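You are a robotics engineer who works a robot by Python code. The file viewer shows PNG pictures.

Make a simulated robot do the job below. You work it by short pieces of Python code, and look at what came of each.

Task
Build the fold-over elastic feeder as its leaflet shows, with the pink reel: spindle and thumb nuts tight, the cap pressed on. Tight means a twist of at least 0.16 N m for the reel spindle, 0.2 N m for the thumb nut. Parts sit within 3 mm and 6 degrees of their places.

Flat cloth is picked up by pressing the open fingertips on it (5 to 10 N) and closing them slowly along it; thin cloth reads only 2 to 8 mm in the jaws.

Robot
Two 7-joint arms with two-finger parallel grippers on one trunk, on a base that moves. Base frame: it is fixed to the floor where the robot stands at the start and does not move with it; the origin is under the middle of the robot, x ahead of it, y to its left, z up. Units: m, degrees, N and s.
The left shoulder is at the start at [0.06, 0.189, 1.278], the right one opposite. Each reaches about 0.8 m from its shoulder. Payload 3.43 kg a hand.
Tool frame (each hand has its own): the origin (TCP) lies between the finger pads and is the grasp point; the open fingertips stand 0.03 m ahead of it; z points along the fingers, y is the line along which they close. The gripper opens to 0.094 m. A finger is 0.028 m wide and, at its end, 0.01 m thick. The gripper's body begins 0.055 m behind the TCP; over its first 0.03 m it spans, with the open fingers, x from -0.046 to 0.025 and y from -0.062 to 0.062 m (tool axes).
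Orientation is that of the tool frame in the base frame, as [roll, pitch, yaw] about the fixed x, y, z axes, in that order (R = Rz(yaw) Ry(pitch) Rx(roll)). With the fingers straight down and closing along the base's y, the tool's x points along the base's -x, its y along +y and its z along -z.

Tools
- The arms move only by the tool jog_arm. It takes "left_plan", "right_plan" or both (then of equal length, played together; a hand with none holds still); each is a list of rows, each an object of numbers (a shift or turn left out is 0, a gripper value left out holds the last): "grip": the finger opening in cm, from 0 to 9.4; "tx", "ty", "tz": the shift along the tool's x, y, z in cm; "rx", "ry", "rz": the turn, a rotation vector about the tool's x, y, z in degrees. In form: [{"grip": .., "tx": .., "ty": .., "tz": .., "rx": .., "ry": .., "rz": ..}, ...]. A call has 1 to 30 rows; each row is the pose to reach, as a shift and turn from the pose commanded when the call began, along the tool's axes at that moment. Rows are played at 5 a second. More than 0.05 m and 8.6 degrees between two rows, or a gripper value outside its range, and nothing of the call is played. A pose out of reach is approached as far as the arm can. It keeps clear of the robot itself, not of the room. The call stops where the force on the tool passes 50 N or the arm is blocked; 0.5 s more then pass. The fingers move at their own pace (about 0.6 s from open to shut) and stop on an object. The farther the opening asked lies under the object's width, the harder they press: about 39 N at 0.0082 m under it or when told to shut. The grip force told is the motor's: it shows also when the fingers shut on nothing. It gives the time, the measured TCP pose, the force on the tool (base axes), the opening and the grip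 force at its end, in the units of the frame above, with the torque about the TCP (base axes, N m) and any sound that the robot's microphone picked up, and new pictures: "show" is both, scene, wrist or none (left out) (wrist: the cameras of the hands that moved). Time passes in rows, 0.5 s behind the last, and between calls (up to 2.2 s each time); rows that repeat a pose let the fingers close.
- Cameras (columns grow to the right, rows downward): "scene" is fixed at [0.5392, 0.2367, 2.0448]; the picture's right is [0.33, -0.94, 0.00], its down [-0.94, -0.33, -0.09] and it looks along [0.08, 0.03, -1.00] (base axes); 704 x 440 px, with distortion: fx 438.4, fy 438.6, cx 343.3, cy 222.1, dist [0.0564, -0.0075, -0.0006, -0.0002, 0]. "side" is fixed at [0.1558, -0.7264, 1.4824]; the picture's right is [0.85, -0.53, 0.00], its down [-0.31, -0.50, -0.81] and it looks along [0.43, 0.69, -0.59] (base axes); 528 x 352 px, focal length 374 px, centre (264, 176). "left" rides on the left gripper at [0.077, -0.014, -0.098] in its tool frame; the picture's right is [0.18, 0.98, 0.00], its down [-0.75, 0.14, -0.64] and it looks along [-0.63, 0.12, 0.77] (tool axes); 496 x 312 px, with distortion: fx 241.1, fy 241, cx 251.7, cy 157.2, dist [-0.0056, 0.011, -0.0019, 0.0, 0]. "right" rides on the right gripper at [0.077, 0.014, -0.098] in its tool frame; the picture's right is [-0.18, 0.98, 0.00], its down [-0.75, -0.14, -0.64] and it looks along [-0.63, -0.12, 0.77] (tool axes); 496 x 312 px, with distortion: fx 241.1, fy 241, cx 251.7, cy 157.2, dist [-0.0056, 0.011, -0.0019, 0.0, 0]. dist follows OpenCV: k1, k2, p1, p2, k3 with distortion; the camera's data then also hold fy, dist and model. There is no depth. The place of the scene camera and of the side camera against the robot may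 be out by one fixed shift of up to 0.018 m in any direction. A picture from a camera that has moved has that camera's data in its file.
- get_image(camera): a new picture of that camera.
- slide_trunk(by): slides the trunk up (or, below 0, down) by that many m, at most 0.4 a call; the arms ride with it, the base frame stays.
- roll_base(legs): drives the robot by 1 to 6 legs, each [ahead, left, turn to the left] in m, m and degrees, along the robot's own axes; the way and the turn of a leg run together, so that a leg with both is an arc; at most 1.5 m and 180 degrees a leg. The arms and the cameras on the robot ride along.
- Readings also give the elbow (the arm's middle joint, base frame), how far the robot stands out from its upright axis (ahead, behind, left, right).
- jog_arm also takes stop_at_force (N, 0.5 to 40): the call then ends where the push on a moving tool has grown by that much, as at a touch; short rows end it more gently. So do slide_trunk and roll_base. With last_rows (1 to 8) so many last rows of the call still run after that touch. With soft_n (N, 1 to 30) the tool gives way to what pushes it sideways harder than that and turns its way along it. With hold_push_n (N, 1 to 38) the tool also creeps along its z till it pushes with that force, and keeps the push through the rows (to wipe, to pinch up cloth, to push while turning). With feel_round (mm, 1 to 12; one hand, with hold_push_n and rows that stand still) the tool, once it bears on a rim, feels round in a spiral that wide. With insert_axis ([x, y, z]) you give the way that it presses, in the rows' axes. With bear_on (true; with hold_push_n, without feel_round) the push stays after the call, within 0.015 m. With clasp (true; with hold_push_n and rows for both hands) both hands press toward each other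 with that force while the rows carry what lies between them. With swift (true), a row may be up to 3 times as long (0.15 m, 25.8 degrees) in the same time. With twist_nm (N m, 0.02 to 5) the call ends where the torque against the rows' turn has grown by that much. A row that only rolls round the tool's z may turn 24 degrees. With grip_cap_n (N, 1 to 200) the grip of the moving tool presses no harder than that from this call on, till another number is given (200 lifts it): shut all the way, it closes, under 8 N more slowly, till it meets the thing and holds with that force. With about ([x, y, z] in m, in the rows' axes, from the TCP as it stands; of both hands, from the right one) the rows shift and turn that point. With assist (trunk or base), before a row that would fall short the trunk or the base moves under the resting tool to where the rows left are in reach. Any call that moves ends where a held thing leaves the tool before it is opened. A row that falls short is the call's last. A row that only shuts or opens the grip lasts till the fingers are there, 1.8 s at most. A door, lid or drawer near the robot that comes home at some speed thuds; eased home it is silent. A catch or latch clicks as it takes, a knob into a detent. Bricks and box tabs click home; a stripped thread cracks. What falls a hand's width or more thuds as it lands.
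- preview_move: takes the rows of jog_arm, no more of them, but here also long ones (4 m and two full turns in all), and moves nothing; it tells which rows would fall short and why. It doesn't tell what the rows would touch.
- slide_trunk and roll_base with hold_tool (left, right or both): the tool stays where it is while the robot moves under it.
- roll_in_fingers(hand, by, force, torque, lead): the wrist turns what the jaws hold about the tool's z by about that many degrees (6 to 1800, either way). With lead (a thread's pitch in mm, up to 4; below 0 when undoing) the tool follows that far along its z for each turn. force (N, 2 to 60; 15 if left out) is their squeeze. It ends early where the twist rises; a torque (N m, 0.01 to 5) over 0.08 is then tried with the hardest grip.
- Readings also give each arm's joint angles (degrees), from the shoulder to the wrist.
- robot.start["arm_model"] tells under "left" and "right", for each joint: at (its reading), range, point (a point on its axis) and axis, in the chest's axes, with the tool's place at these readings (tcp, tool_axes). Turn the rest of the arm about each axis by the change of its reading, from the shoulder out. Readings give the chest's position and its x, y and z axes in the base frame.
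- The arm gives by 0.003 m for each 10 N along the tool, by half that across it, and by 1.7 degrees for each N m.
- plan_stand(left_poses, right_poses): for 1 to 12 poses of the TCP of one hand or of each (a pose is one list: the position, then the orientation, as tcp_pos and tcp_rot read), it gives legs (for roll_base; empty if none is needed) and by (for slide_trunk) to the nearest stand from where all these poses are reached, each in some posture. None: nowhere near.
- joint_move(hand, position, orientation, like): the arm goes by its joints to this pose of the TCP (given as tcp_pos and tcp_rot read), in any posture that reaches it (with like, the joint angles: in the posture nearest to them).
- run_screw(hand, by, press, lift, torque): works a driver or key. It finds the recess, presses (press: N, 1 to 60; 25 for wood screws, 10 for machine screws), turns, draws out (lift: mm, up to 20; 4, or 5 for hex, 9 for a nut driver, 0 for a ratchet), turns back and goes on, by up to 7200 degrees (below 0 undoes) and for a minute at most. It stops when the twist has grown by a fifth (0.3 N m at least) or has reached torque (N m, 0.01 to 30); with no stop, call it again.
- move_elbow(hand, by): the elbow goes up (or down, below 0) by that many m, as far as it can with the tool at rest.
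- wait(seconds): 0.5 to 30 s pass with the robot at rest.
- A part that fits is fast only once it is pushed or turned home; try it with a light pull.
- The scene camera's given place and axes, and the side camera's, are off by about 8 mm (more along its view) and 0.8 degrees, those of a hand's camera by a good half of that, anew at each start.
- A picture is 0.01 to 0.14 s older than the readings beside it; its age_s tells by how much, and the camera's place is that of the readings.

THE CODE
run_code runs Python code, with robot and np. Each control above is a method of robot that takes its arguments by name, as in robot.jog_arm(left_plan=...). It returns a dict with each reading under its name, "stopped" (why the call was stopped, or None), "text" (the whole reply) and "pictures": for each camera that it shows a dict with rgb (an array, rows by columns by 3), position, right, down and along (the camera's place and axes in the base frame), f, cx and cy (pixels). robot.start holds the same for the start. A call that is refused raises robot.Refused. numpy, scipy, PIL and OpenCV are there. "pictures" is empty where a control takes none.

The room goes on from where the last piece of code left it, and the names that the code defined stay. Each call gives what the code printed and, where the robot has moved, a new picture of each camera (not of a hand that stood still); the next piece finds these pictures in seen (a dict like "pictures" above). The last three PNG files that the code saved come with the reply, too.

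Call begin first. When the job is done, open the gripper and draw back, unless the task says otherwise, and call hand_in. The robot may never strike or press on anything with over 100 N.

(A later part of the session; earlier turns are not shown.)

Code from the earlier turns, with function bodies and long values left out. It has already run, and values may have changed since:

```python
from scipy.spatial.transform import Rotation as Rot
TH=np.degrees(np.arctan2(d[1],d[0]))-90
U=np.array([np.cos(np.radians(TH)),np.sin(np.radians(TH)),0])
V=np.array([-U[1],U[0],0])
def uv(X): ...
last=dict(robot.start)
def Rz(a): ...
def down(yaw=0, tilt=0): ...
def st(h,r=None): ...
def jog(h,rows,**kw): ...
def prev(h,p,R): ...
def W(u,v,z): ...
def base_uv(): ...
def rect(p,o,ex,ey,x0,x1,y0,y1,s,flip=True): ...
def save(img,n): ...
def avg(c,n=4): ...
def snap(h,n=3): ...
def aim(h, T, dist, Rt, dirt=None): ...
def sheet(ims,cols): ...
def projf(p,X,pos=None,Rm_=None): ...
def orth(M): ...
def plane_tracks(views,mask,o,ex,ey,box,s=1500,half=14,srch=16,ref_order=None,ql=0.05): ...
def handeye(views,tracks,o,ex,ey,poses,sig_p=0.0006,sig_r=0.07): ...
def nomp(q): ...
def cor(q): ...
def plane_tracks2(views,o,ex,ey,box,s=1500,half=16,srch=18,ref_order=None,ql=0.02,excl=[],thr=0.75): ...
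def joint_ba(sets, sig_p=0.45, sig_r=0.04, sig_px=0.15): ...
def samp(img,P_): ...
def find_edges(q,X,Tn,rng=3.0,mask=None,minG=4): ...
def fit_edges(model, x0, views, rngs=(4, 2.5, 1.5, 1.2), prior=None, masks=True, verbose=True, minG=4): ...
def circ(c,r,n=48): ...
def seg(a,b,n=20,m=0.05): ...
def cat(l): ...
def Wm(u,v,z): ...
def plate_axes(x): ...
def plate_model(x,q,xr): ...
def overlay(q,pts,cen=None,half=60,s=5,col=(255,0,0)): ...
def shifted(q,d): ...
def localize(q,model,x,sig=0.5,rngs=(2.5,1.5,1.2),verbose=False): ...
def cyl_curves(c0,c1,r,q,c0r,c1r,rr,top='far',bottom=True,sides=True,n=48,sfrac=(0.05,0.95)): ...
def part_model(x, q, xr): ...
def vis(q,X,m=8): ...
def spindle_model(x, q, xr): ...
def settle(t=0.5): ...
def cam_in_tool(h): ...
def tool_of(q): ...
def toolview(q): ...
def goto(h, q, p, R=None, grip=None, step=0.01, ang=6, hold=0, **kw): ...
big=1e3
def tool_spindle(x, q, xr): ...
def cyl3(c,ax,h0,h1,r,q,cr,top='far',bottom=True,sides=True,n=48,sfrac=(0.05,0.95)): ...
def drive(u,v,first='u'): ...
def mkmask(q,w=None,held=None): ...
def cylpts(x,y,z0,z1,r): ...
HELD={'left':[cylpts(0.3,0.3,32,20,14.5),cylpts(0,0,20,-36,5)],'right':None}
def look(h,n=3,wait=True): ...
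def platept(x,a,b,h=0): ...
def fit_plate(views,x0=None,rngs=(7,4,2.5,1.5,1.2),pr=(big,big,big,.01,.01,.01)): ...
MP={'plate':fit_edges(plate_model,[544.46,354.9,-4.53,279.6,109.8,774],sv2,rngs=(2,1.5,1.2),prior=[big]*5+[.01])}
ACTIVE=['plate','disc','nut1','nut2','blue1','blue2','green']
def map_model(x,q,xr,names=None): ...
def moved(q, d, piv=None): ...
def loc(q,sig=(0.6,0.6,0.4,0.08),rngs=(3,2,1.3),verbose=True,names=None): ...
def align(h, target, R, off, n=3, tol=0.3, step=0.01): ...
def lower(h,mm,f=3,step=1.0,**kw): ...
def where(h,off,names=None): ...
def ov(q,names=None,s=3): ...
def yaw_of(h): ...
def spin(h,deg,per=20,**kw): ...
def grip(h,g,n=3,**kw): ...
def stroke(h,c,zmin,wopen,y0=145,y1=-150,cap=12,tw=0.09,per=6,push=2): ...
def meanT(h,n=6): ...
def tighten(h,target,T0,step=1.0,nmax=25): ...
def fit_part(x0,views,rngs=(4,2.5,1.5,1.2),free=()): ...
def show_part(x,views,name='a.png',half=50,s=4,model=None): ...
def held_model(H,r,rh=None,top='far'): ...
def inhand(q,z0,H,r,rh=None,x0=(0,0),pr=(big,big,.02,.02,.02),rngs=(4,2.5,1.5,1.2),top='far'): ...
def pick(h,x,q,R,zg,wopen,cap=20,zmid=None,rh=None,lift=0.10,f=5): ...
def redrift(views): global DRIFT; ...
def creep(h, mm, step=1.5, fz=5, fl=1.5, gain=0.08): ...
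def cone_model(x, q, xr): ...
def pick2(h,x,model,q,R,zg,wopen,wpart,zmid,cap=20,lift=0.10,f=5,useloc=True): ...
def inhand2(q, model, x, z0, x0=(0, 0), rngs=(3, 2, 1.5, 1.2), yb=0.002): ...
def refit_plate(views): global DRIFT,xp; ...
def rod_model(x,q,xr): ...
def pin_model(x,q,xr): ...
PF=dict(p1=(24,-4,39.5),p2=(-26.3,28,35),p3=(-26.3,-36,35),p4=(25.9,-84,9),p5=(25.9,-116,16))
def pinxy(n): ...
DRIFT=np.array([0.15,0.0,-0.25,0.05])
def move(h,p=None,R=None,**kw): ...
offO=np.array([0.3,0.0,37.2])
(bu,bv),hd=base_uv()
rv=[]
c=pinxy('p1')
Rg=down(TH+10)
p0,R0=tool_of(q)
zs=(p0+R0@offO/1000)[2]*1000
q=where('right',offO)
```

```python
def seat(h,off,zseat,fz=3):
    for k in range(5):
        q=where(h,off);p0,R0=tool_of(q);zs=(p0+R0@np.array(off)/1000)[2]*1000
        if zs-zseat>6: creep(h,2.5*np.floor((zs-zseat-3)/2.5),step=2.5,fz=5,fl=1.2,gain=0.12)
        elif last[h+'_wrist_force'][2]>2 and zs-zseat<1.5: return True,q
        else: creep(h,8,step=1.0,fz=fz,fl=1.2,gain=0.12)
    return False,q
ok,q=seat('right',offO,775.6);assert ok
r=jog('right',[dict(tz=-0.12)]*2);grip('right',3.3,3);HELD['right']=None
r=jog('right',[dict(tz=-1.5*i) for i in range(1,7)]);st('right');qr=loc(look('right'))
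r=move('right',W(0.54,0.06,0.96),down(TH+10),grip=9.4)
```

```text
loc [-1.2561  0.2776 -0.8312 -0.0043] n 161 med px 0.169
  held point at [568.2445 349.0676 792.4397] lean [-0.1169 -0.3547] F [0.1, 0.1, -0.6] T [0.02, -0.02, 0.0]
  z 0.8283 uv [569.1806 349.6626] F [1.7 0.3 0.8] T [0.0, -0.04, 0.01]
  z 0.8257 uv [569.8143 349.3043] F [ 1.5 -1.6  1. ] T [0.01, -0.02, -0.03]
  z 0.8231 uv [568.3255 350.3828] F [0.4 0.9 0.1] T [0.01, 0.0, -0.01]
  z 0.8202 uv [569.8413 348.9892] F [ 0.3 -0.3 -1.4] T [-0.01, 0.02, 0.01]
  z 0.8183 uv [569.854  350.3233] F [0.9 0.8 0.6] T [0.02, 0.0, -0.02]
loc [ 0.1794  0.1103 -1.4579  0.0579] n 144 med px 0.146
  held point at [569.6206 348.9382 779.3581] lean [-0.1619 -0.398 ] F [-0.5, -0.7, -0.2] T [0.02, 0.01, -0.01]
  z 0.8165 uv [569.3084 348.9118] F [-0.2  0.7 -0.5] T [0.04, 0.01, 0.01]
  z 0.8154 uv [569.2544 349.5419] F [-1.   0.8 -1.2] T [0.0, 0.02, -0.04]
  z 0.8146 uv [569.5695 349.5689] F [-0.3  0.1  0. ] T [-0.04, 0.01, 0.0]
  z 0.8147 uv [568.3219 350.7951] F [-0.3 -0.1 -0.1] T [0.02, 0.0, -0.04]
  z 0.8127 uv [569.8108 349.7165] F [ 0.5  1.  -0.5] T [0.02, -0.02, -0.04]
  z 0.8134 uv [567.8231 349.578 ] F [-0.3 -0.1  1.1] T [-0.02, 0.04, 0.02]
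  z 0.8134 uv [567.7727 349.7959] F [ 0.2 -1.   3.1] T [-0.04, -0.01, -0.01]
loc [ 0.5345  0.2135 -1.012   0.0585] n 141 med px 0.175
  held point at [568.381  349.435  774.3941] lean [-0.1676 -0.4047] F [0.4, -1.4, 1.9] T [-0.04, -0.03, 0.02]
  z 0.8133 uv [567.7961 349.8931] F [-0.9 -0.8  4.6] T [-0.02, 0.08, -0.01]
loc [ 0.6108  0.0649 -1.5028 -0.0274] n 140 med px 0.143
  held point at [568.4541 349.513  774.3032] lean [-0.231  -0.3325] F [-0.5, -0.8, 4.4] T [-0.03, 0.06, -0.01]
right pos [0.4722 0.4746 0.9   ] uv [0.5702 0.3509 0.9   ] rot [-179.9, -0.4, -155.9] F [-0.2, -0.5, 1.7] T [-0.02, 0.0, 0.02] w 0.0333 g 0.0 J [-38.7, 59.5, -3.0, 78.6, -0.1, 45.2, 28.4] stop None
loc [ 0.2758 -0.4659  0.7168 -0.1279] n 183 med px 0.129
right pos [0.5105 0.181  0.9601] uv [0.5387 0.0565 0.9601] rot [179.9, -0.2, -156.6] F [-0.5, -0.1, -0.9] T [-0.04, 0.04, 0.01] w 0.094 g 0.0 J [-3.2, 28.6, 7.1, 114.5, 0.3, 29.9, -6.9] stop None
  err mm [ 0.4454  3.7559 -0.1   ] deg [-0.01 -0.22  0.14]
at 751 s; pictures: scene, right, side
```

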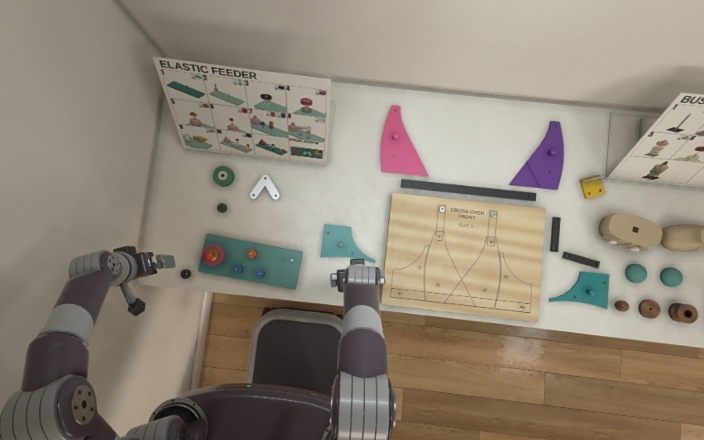

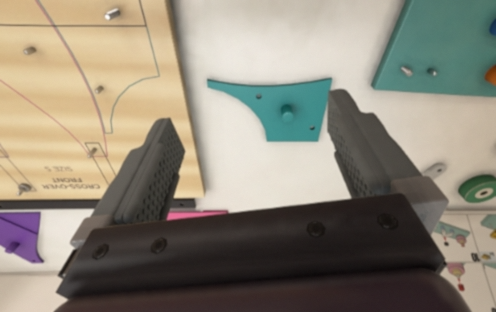

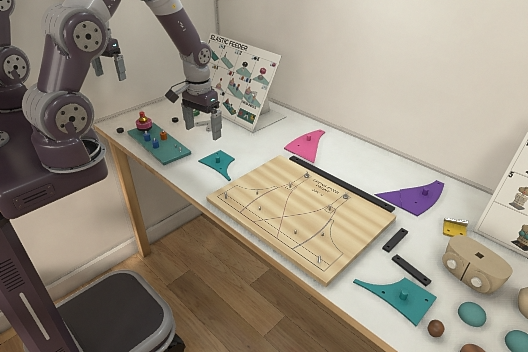

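```python
pv3=[]
for u,v,z,yaw in [(0.53,0.37,0.93,-10),(0.56,0.33,0.92,60),(0.57,0.38,0.93,-50)]:
    r=move('left',W(u,v,z),down(TH+yaw),grip=9.4,ang=8,quiet=True);pv3.append(loc(look('left')))
def refit_plate(views):
    global DRIFT
    DR0=DRIFT.copy();DRIFT=np.zeros(4);oth=[n for n in ACTIVE if n in('nut1','nut2','green')]
    v2=[loc(q,names=oth,sig=(.3,.3,.2,.04),verbose=False) for q in views];DRIFT=DR0
    xn=fit_plate(v2,MP['plate'],rngs=(3,2,1.5));print('plate change',(xn-MP['plate'])[:3],'stud',uv(platept(xn,0,98))*1000);return xn,v2
xn,v2=refit_plate(pv3);MP['plate']=xn.copy();xp=xn.copy()
for n,pn_ in(('rol1','p1'),('rol2','p2'),('rol3','p3')):
    c=pinxy(pn_);MP[n]=fit_edges(part_model,[c[0],c[1],775.5,799.5,11.3],v2,rngs=(2,1.5,1.2),prior=[big,big,1,1,.02]);print(n,c)
    if n not in ACTIVE:ACTIVE.append(n)
MP['reel']=fit_edges(part_model,MP['reel'],v2,rngs=(2,1.5,1.2),prior=[big,big,.02,.02,.02])
r=move('left',W(0.56,0.40,0.94),down(TH-10))
r=drive(0.20,0.10,first='uv')
vv_=[]
for u,v,z,yaw in [(0.72,0.34,0.88,-10),(0.745,0.33,0.87,60),(0.745,0.35,0.87,-60)]:
    r=move('left',W(u,v,z),down(TH+yaw),grip=9.4,ang=8);vv_.append(loc(look('left')))
save(np.hstack([rect(q,W(0,0,0.766),-V,U,-0.405,-0.285,0.70,0.82,5000) for q in vv_]),'a.png')
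```

```text
loc [-0.2003 -0.3738 -0.4886 -0.0133] n 303 med px 0.103
loc [-0.2273 -0.2926 -0.1738  0.0234] n 228 med px 0.141
loc [ 0.615  -0.2291 -0.2779  0.0658] n 229 med px 0.11
fit [544.4589 355.1407  -4.5504 279.8693 109.7889 773.9972] n [77, 37, 41] med px 0.154
plate change [-0.1823 -0.0134  0.0552] stud [552.2339 452.8318 773.9972]
fit [567.6285 349.5832 775.4783 799.7171  11.3597] n [68, 68, 68] med px 0.114
rol1 [568.0659 349.2492]
fit [520.5874 384.408  775.3914 799.7229  11.3124] n [67, 67, 41] med px 0.119
rol2 [520.4633 385.139 ]
fit [515.8785 321.6672 774.948  799.8542  11.3182] n [68, 68, 68] med px 0.133
rol3 [515.3857 321.3407]
fit [552.2928 452.6619 797.8883 814.7013  29.0917] n [58, 49, 29] med px 0.134
left pos [0.4507 0.5197 0.9395] uv [0.5598 0.3997 0.9395] rot [179.7, 0.1, -176.6] F [-0.4, 0.4, -1.1] T [0.01, -0.04, 0.0] w 0.0939 g 0.1 J [-2.2, 21.2, 31.4, 94.1, -0.6, 33.3, -7.5] stop None
  err mm [0.0897 0.2891 0.5   ] deg [-0.31  0.08  0.14]
base (array([0.2001, 0.0987]), 13.6) None [0.492, 0.258, 0.257, 0.258]
left pos [0.5611 0.4174 0.9398] uv [0.6432 0.2744 0.9398] rot [179.9, 0.0, -176.6] F [1.0, -1.0, -0.4] T [0.01, -0.01, 0.0] w 0.0939 g 0.1 J [-2.1, 21.1, 31.3, 94.1, -0.3, 33.3, -7.9] stop None
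right pos [0.6171 0.0773 0.9593] uv [ 0.618  -0.0693  0.9593] rot [179.8, 0.1, -156.8] F [-0.1, -0.1, -0.2] T [0.03, -0.01, 0.01] w 0.094 g 0.0 J [-3.2, 28.4, 7.2, 114.8, 0.4, 29.5, -6.6] stop None
left pos [0.6194 0.4978 0.8824] uv [0.7187 0.339  0.8824] rot [179.9, 0.0, -176.6] F [-0.9, 0.7, 0.4] T [-0.03, 0.03, 0.0] w 0.0939 g 0.1 J [6.4, 42.1, 26.1, 73.7, -0.1, 38.0, -16.5] stop None
  err mm [ 0.99    1.3154 -2.4   ] deg [-0.1  -0.01  0.14]
loc [ 0.2996  0.3754 -0.3554  0.1012] n 106 med px 0.117
left pos [0.6466 0.496  0.8683] uv [0.7448 0.3308 0.8683] rot [179.9, -0.1, -106.4] F [0.4, 0.4, 0.0] T [-0.02, 0.01, 0.01] w 0.0939 g 0.0 J [5.1, 49.1, 23.2, 66.4, 0.2, 41.3, 54.8] stop None
  err mm [ 0.4364 -0.7537  1.7   ] deg [ 0.07 -0.12 -0.06]
loc [ 0.6143  0.6343 -1.5527 -0.0187] n 121 med px 0.155
left pos [0.6416 0.5141 0.87  ] uv [0.7441 0.3496 0.87  ] rot [180.0, 0.0, 133.8] F [0.7, 0.3, 0.3] T [0.02, 0.0, 0.0] w 0.0939 g 0.1 J [7.4, 49.2, 23.1, 65.9, 0.1, 41.6, -67.2] stop None
  err mm [0.7541 0.5904 0.    ] deg [-0.    0.   -0.26]
loc [ 0.0405 -0.1404 -0.3091  0.0475] n 28 med px 0.071
at 772 s; pictures: scene, right, left, side, a.png
```

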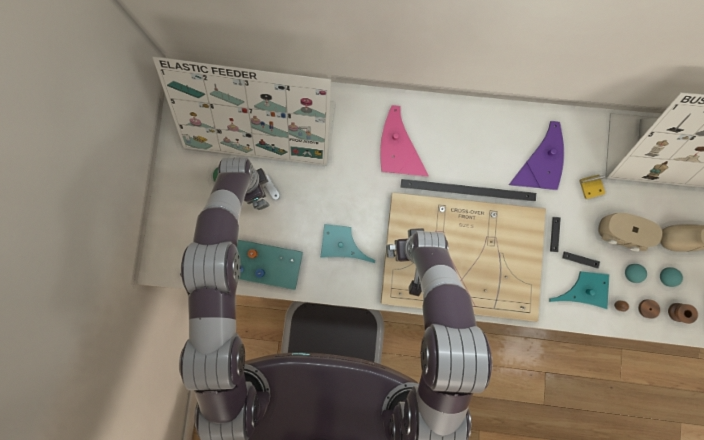

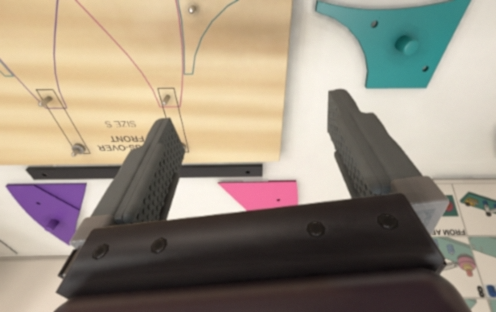

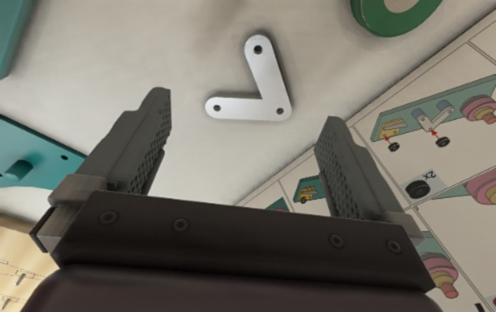

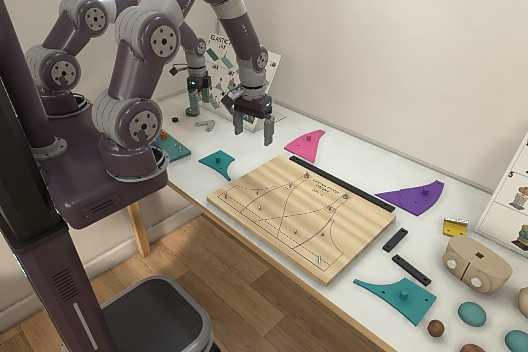

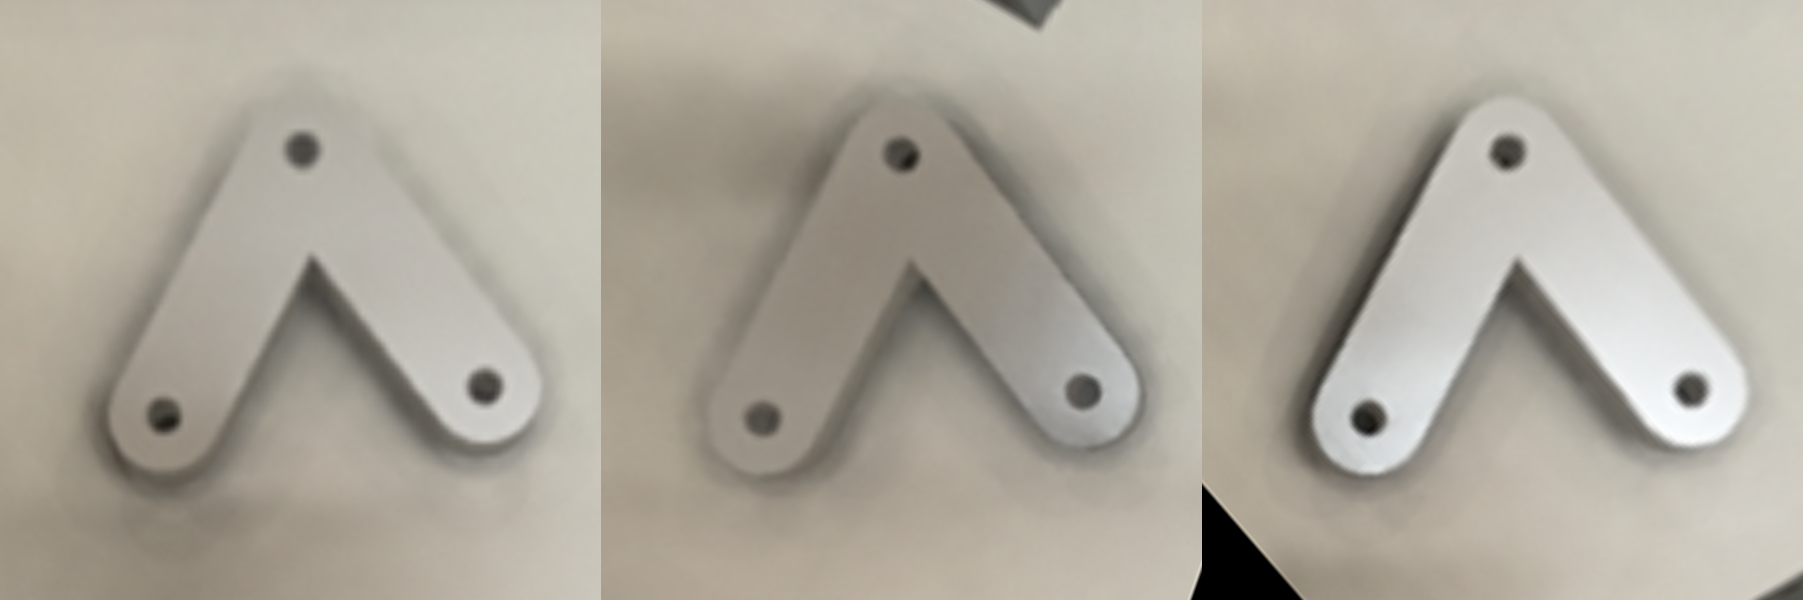

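```python
def vholes(x):
    eu,ev=Rz(x[2])@U,Rz(x[2])@V;A=Wm(x[0],x[1],x[3]);return [A,A+(-x[5]*eu+x[4]*ev)/1000,A+(-x[5]*eu-x[4]*ev)/1000]
def v_model(x,q,xr):
    # apex u,v,yaw,ztop,half span,height,hole radius
    return cat([circ(c,x[6]/1000,20)[:2] for c in vholes(x)])
VB=fit_edges(v_model,[790,344.6,5.1,767,32,50.2,3.4],vv_,rngs=(2.5,1.5,1.2))
VB=fit_edges(v_model,[VB[0],VB[1],VB[2],VB[3],32,VB[5],VB[6]],vv_,rngs=(1.5,1.2),prior=[big,big,big,big,.01,big,big])
show_part(VB,vv_,half=60,s=5,model=v_model)
def vgrasp(x):
    A,B,C=vholes(x);d=(B-A)/np.linalg.norm(B-A);F=A+d*((C-A)@d);n=(F-C)/np.linalg.norm(F-C)
    yaw=np.degrees(np.arctan2(n@V,n@U))-90;return (F+C)/2,yaw,np.linalg.norm(F-C)*1000+22
g,gy,gw=vgrasp(VB);print(uv(g),gy,gw)
prev('left',np.array([g[0],g[1],0.7905]),down(TH+gy))
```

```text
fit [788.7633 344.4367   4.9799 767.6349  32.0088  50.064    3.3659] n [60, 60, 60] med px 0.119
fit [788.7633 344.435    4.9773 767.6363  32.0004  50.0655   3.3655] n [60, 60, 60] med px 0.118
[0.7542 0.3321 0.7676] -27.60830108348413 75.92637068691509
every row is in reach
at 772 s; pictures: scene, side, a.png
```

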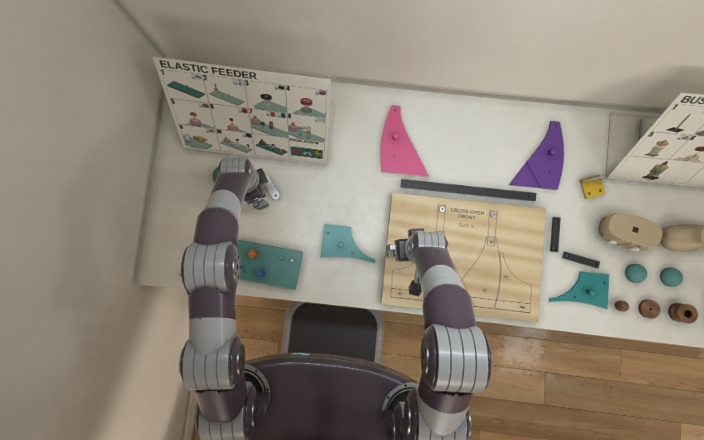

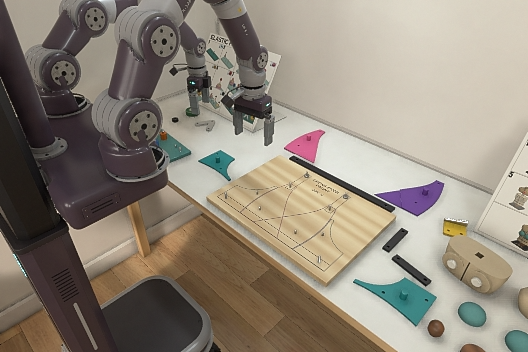

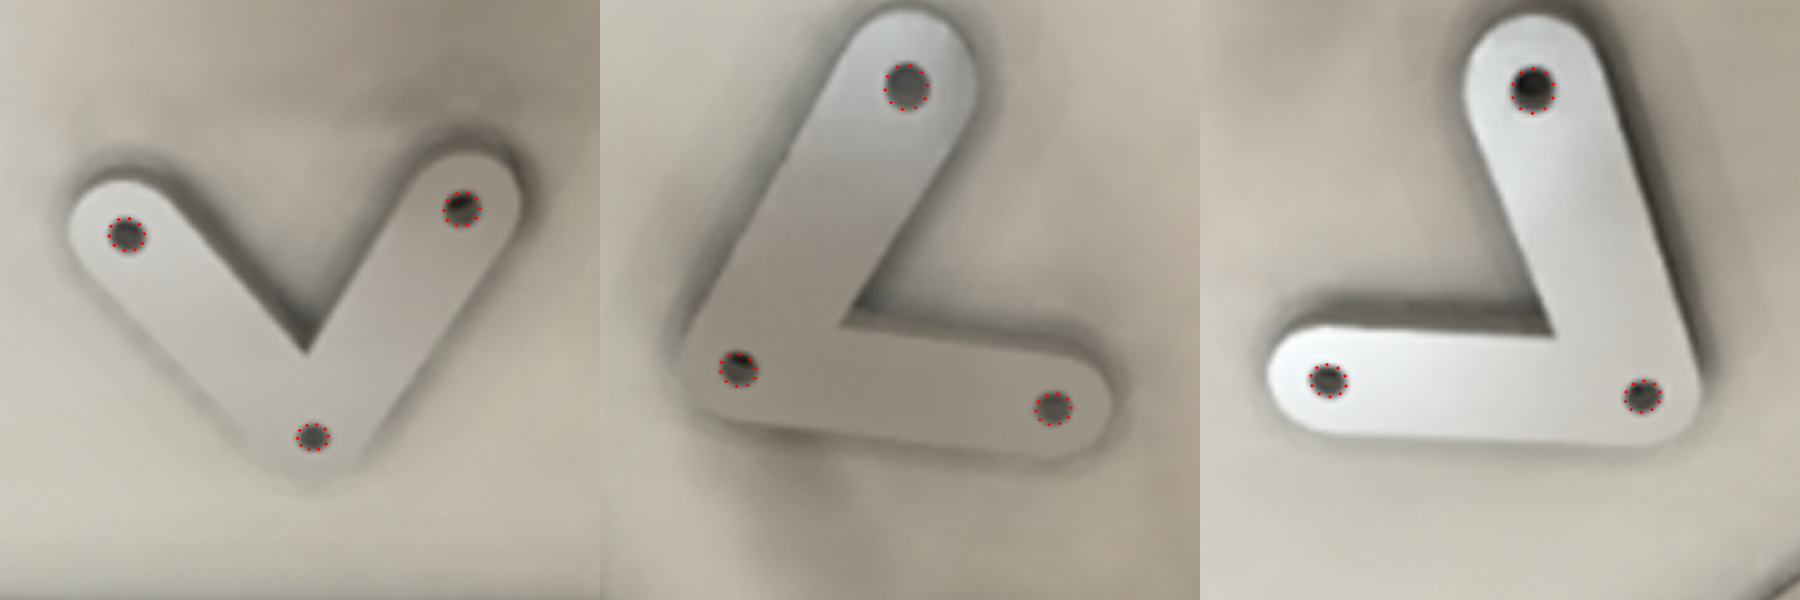

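```python
PF['p2']=(-26.1,28,35);PF['p3']=(-26.1,-36,35)
prV=[big,big,big,.01,.01,.01,.05]
r=goto('left',vv_[-1],np.array([g[0],g[1],0.812]),down(TH+gy),grip=9.0,step=0.012,stop_at_force=8,hold=1)
q=look('left');x=fit_edges(v_model,VB,[q],rngs=(4,2.5,1.5,1.2),prior=prV);g,gy,gw=vgrasp(x);print(uv(g),gy,uv(tool_of(q)[0]))
r=goto('left',q,np.array([g[0],g[1],0.7908]),down(TH+gy),step=0.005,stop_at_force=5,hold=1);st('left')
qa=look('left');p0,R0=tool_of(qa)
def v_tool(x,q,xr):
    # apex x,y,z (top face, tool frame), yaw, lean x, lean y
    return cat([(circ(np.zeros(3),0.00337,20)[0]@vR(x).T+c,circ(np.zeros(3),0.00337,20)[1]@vR(x).T) for c in vh_tool(x)])
def vR(x): return Rot.from_rotvec([x[4],x[5],0],degrees=True).as_matrix()@Rz(x[3])
def vh_tool(x):
    A=np.array(x[:3])/1000;return [A,A+vR(x)@[0.05,0.032,0],A+vR(x)@[0.05,-0.032,0]]
A,B,C=[R0.T@(c-p0)*1000 for c in vholes(x)];print(A,B,C)
m=(B+C)/2-A;xt0=np.array([*A,np.degrees(np.arctan2(m[1],m[0])),0,0])
def tv(q): 
    t=toolview(q);t['mask']=np.full((312,496),255,np.uint8);return t
xt=fit_edges(v_tool,xt0,[tv(qa)],rngs=(3,2,1.5,1.2),prior=[big,big,big,big,.01,.01]);print(np.array(vh_tool(xt))*1000)
save(overlay(tv(qa),v_tool(xt,None,xt)[0],half=(110,70),s=5),'a.png')
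```

```text
fit [787.9824 344.4889   5.0556 767.6358  32.0009  50.0635   3.4556] n [60] med px 0.107
[0.7534 0.3321 0.7676] -27.531342460302184 [0.755  0.3318 0.8124]
left pos [0.6552 0.4988 0.7899] uv [0.7538 0.3315 0.7899] rot [180.0, -0.1, 166.1] F [-1.0, 0.1, 0.3] T [-0.01, -0.04, 0.0] w 0.0903 g 0.0 J [5.1, 62.2, 22.5, 57.2, -0.1, 38.0, -32.5] stop None
[-24.1514  27.0217  22.8303] [35.2657 27.0353 22.9033] [  0.8081 -26.8989  22.8542]
fit [-24.9188  26.9611  22.7817 -32.4215   0.0001   0.    ] n [60] med px 0.175
[[-24.9188  26.9611  22.7817]
 [ 34.4441  27.166   22.7816]
 [  0.1309 -26.8581  22.7816]]
at 778 s; pictures: scene, left, side, a.png
```

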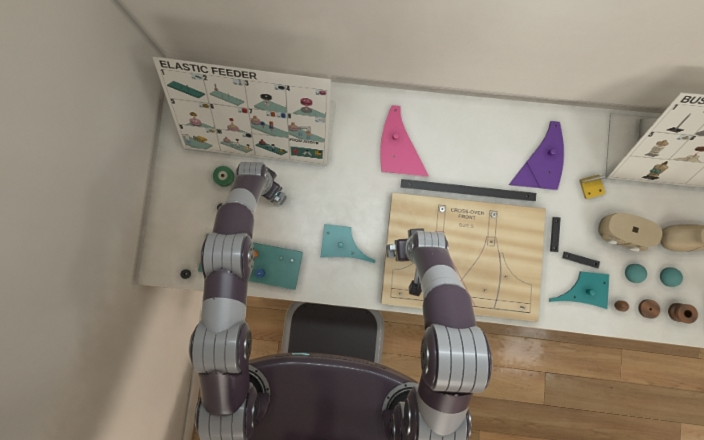

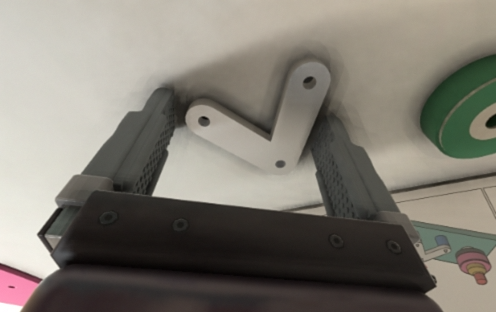

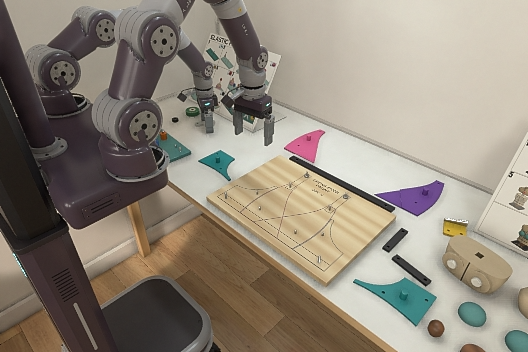

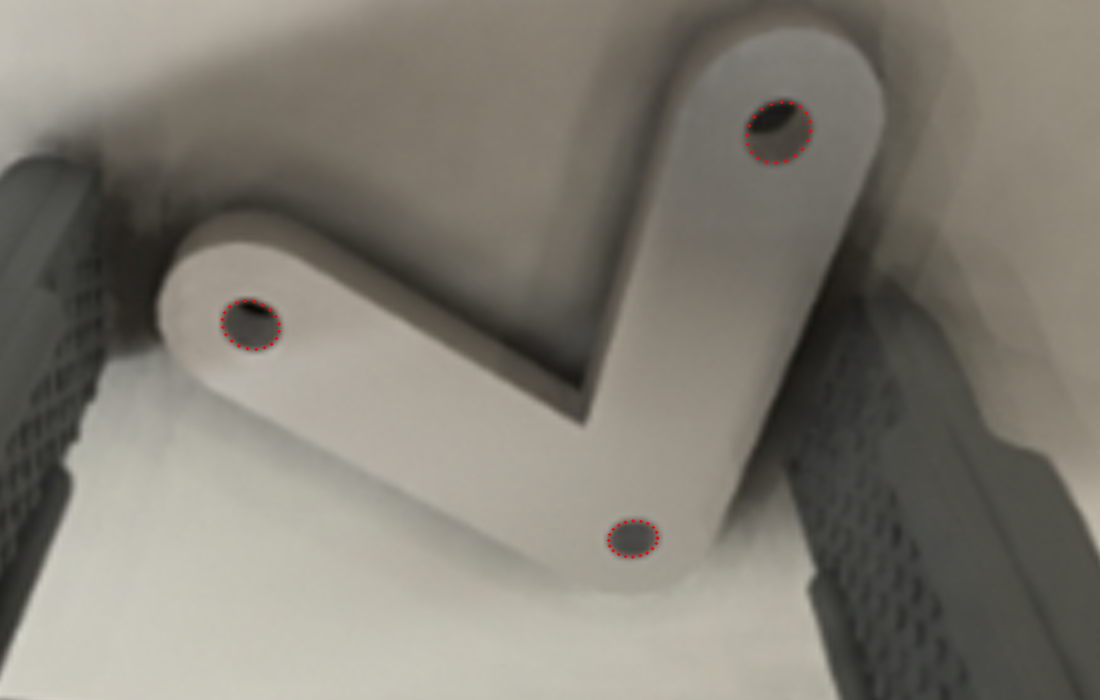

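```python
grip('left',8.2,2);grip('left',0,5,grip_cap_n=30);st('left');qb=look('left')
r=jog('left',[dict(tz=-0.4*i) for i in range(1,5)]+[dict(tz=-1.6-1.5*i) for i in range(1,7)]);st('left');qc=look('left')
xb=fit_edges(v_tool,xt,[tv(qb)],rngs=(3,2,1.5,1.2),prior=[big,big,big,big,.01,.01])
xc=fit_edges(v_tool,xb,[tv(qc)],rngs=(3,2,1.5,1.2),prior=[big,big,big,big,.01,.01])
xd=fit_edges(v_tool,xb,[tv(qc)],rngs=(3,2,1.5,1.2))
save(np.vstack([overlay(tv(qq_),v_tool(xx,None,xx)[0],half=(110,65),s=5) for qq_,xx in((qb,xb),(qc,xc))]),'a.png')
```

```text
left pos [0.6548 0.499  0.79  ] uv [0.7534 0.3318 0.79  ] rot [179.9, 0.0, 166.1] F [0.2, 0.6, -0.6] T [-0.03, 0.01, -0.01] w 0.0751 g 26.7 J [5.1, 62.1, 22.6, 57.4, -0.1, 37.8, -32.5] stop None
left pos [0.6534 0.4981 0.8977] uv [0.7519 0.3313 0.8977] rot [179.9, 0.0, 166.0] F [0.1, -0.1, -0.2] T [-0.01, 0.01, 0.03] w 0.0751 g 26.4 J [5.1, 46.9, 21.7, 66.0, -0.1, 45.3, -32.5] stop None
fit [-25.0925  26.8497  22.6428 -32.4315  -0.      -0.0002] n [60] med px 0.158
fit [-25.1679  26.8871  22.7241 -32.4804  -0.0001  -0.0003] n [59] med px 0.139
fit [-25.1893  26.8906  22.7341 -32.53    -0.0628  -0.0893] n [60] med px 0.178
at 783 s; pictures: scene, left, side, a.png
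```

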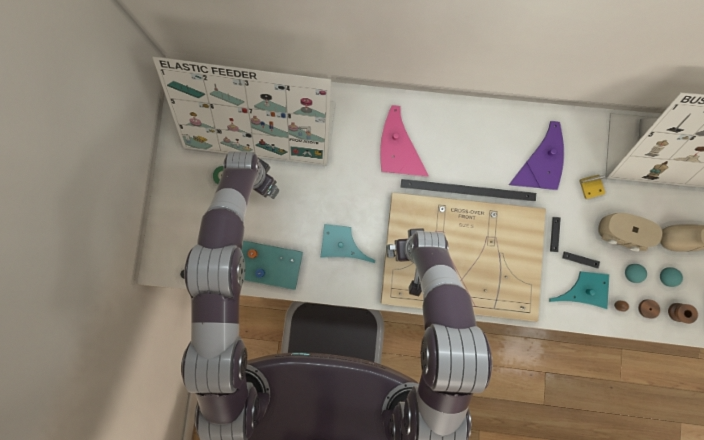

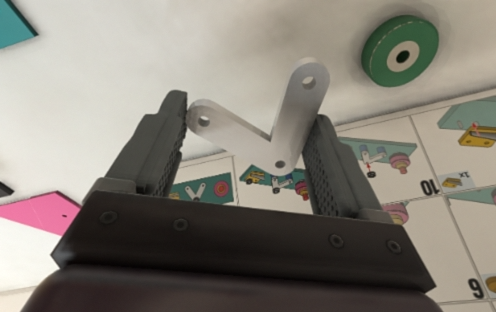

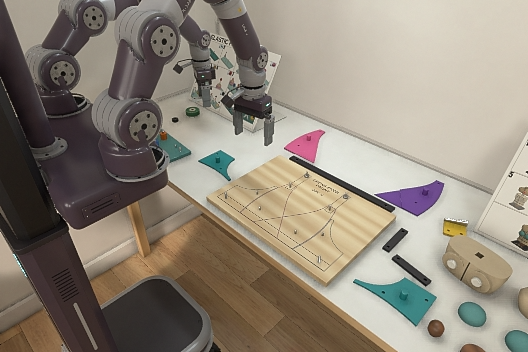

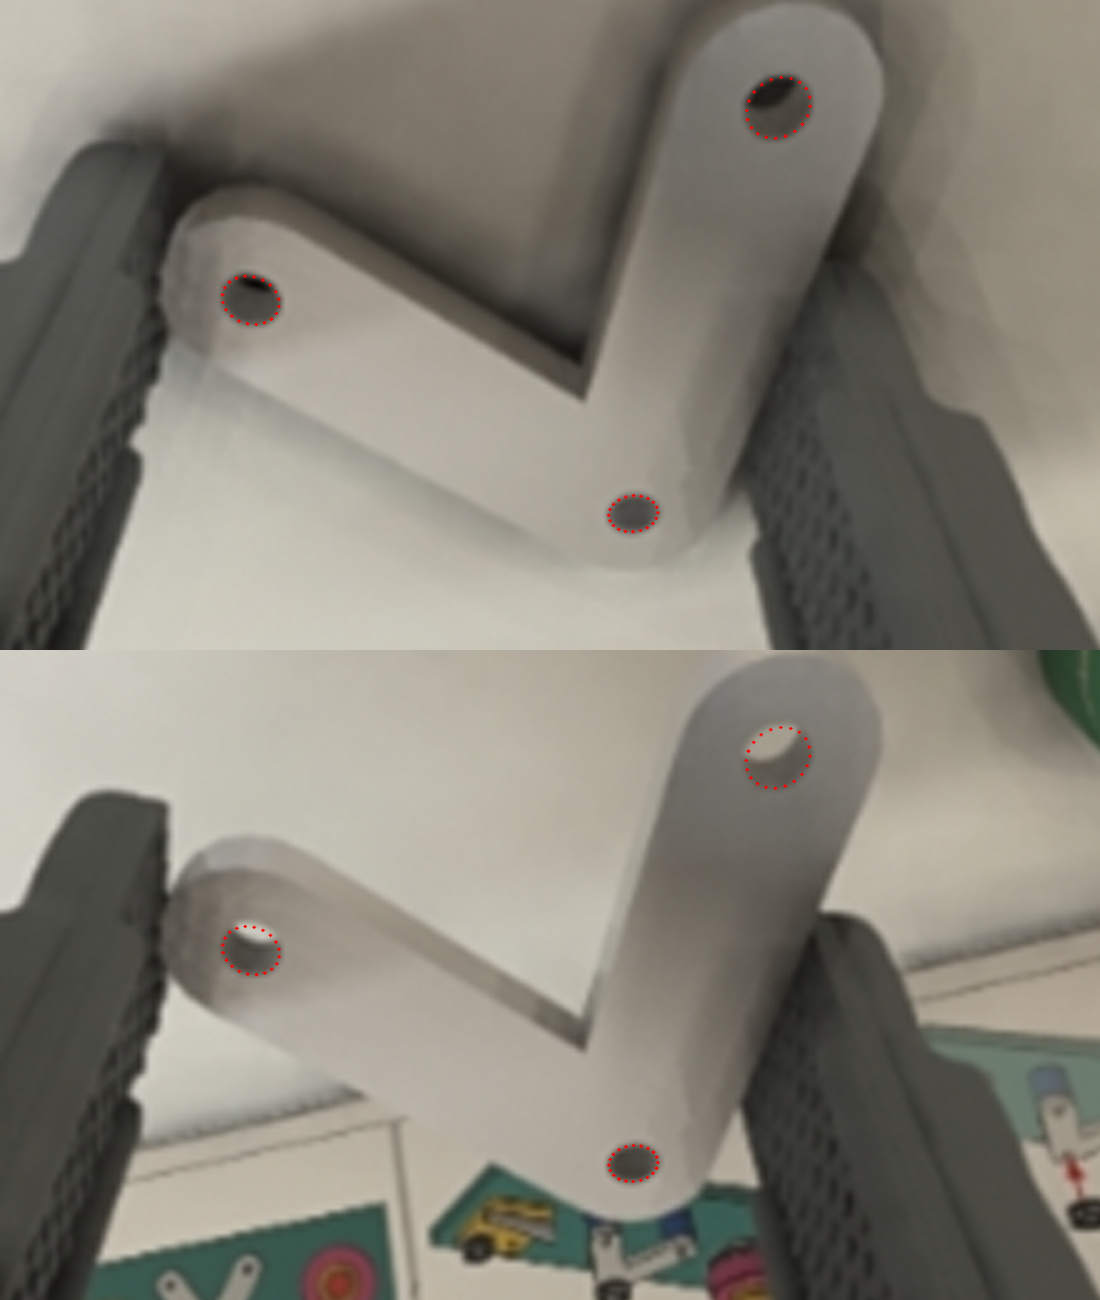

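```python
xv=(xb+xc)/2;offV=np.array([xv[0],xv[1],xv[2]+8.0]);hs=np.array(vh_tool(xv))*1000
HELD['left']=[np.vstack([cylpts(hs[0][0],hs[0][1],22.5,31,11.5),cylpts(hs[k][0],hs[k][1],22.5,31,11.5)]) for k in(1,2)]
r=move('left',W(0.66,0.33,0.91),down(TH-37))
r=drive(0.10,0.10,first='u')
Rg=down(TH+MP['plate'][2]+xv[3]);c=pinxy('p1')
r=move('left',Wm(c[0],c[1],840)-Rg@offV/1000,Rg,step=0.02)
q=align('left',Wm(c[0],c[1],818.5),Rg,offV,n=6,tol=0.35)
def vcheck(q):
    p0,R0=tool_of(q)
    for hh,n in zip(hs,('p1','p2','p3')): X=uv(p0+R0@(hh+[0,0,8])/1000)*1000;print('  ',n,'miss',X[:2]-pinxy(n),'z',round(X[2],1))
vcheck(q);save(ov(q),'a.png')
```

```text
left pos [0.5652 0.4768 0.9112] uv [0.6611 0.3312 0.9112] rot [180.0, 0.1, 156.6] F [1.3, 0.2, -1.2] T [0.0, 0.02, 0.01] w 0.0751 g 26.0 J [6.0, 27.6, 31.8, 88.0, 0.1, 32.3, -43.2] stop None
  err mm [-0.8013 -1.4537 -1.2   ] deg [ 0.04  0.09 -0.06]
base (array([0.0996, 0.1027]), 13.6) None [0.512, 0.261, 0.287, 0.258]
left pos [0.4679 0.4537 0.9122] uv [0.5611 0.3315 0.9122] rot [-179.9, -0.1, 156.6] F [1.0, 0.2, 0.4] T [0.02, -0.01, -0.02] w 0.0751 g 26.1 J [6.1, 27.8, 31.7, 87.8, 0.2, 32.6, -43.3] stop None
right pos [0.521  0.054  0.9588] uv [ 0.5192 -0.0695  0.9588] rot [179.8, 0.0, -156.7] F [0.8, -0.2, 0.0] T [0.03, -0.03, 0.01] w 0.094 g 0.0 J [-3.2, 28.5, 7.2, 114.7, 0.4, 29.5, -6.6] stop None
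left pos [0.4363 0.4583 0.8702] uv [0.5315 0.3434 0.8702] rot [-179.9, 0.0, 156.6] F [0.3, 0.1, -0.5] T [0.0, 0.0, 0.0] w 0.0751 g 26.7 J [8.4, 28.7, 36.5, 91.0, 0.3, 23.6, -45.7] stop None
  err mm [ 0.4619 -0.4018  0.4835] deg [ 0.09 -0.04 -0.07]
loc [ 0.0145  0.0302 -1.0072  0.0478] n 310 med px 0.136
  off by (uv mm) [  0.3673   0.3375 -20.248 ] deg [ 0.1042  0.0278 -0.1284]
loc [ 0.0031  0.4151 -0.7645  0.0441] n 281 med px 0.174
  off by (uv mm) [ 0.2595 -0.0412 -0.7304] deg [ 0.1342 -0.0043 -0.1128]
   p1 miss [-0.2595  0.0412] z 819.2
   p2 miss [-0.2304 -0.06  ] z 819.2
   p3 miss [-0.1047 -0.0697] z 819.3
at 789 s; pictures: scene, right, left, side, a.png
```

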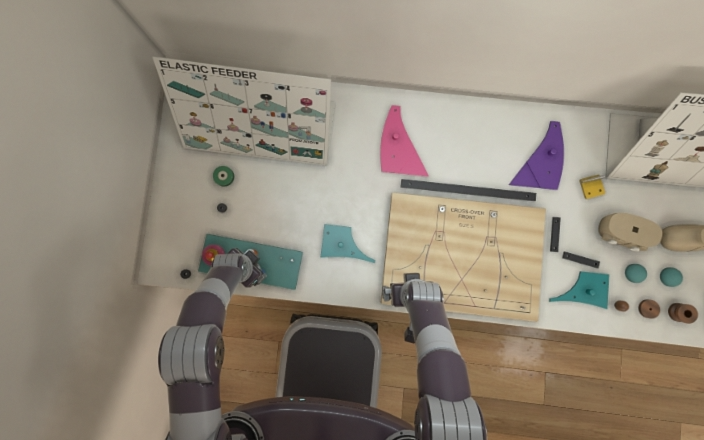

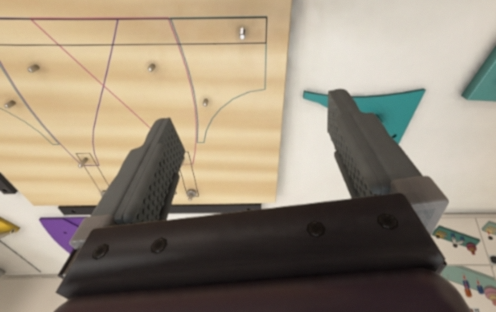

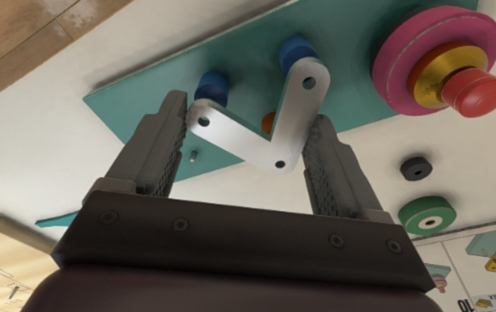

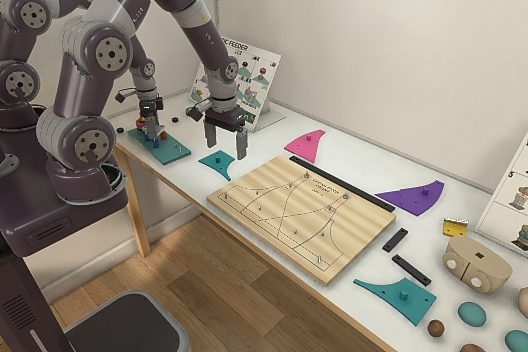

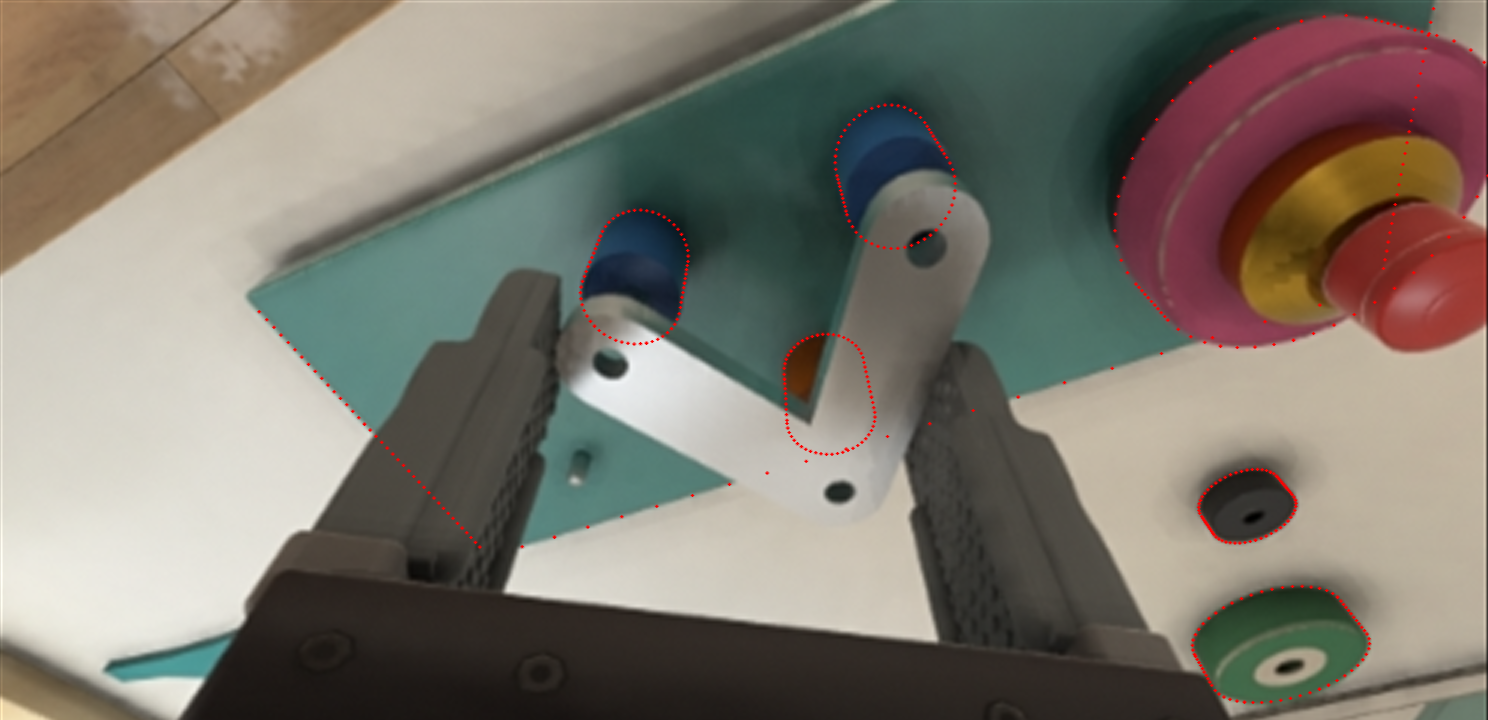

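```python
creep('left',12,step=1.2,fz=2.5,fl=1.2,gain=0.12);q=where('left',offV);vcheck(q)
xd=fit_edges(v_tool,xv,[tv(q)],rngs=(2,1.5,1.2))
save(overlay(tv(q),v_tool(xv,None,xv)[0],half=(110,70),s=5),'a.png')
```

```text
z 0.8483 uv [530.7376 341.2284] F [-0.2 -0.2 -0.5] T [0.0, 0.01, 0.0]
  z 0.8473 uv [530.167  342.7029] F [ 0.   0.2 -1.2] T [-0.02, -0.01, 0.02]
  z 0.8455 uv [531.5047 342.2779] F [-0.2 -0.2 -0.8] T [-0.03, 0.02, -0.02]
  z 0.8424 uv [531.1158 342.3716] F [ 0.5  0.2 -1. ] T [-0.03, -0.01, 0.02]
  z 0.8433 uv [531.5947 343.0791] F [ 0.6  0.  -1.5] T [0.02, -0.01, 0.0]
  z 0.8426 uv [529.9186 343.3799] F [-0.7  0.5 -0.4] T [-0.01, -0.01, -0.02]
  z 0.841 uv [530.7666 343.4843] F [-0.4 -0.2 -2.1] T [-0.04, 0.01, 0.03]
  z 0.841 uv [530.7666 343.4843] F [ 0.8  0.  -0.7] T [0.0, 0.0, -0.01]
  z 0.8398 uv [531.7586 343.7597] F [-0.5 -0.5 -1. ] T [-0.01, -0.01, 0.02]
  z 0.8374 uv [532.5634 343.2573] F [-0.4  0.7 -0.8] T [-0.02, 0.03, -0.03]
loc [ 0.3255 -0.6393 -0.2288  0.0133] n 237 med px 0.112
  held point at [568.3161 349.522  806.6203] lean [ 0.0255 -0.0747] F [-0.4, -1.0, -0.6] T [-0.01, 0.0, 0.0]
   p1 miss [0.2502 0.2728] z 806.6
   p2 miss [0.2567 0.1416] z 806.6
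   p3 miss [0.4227 0.1287] z 806.7
fit [-25.0099  26.8809  22.4963 -32.5351  -0.3027  -0.0575] n [60] med px 0.236
at 797 s; pictures: scene, left, side, a.png
```

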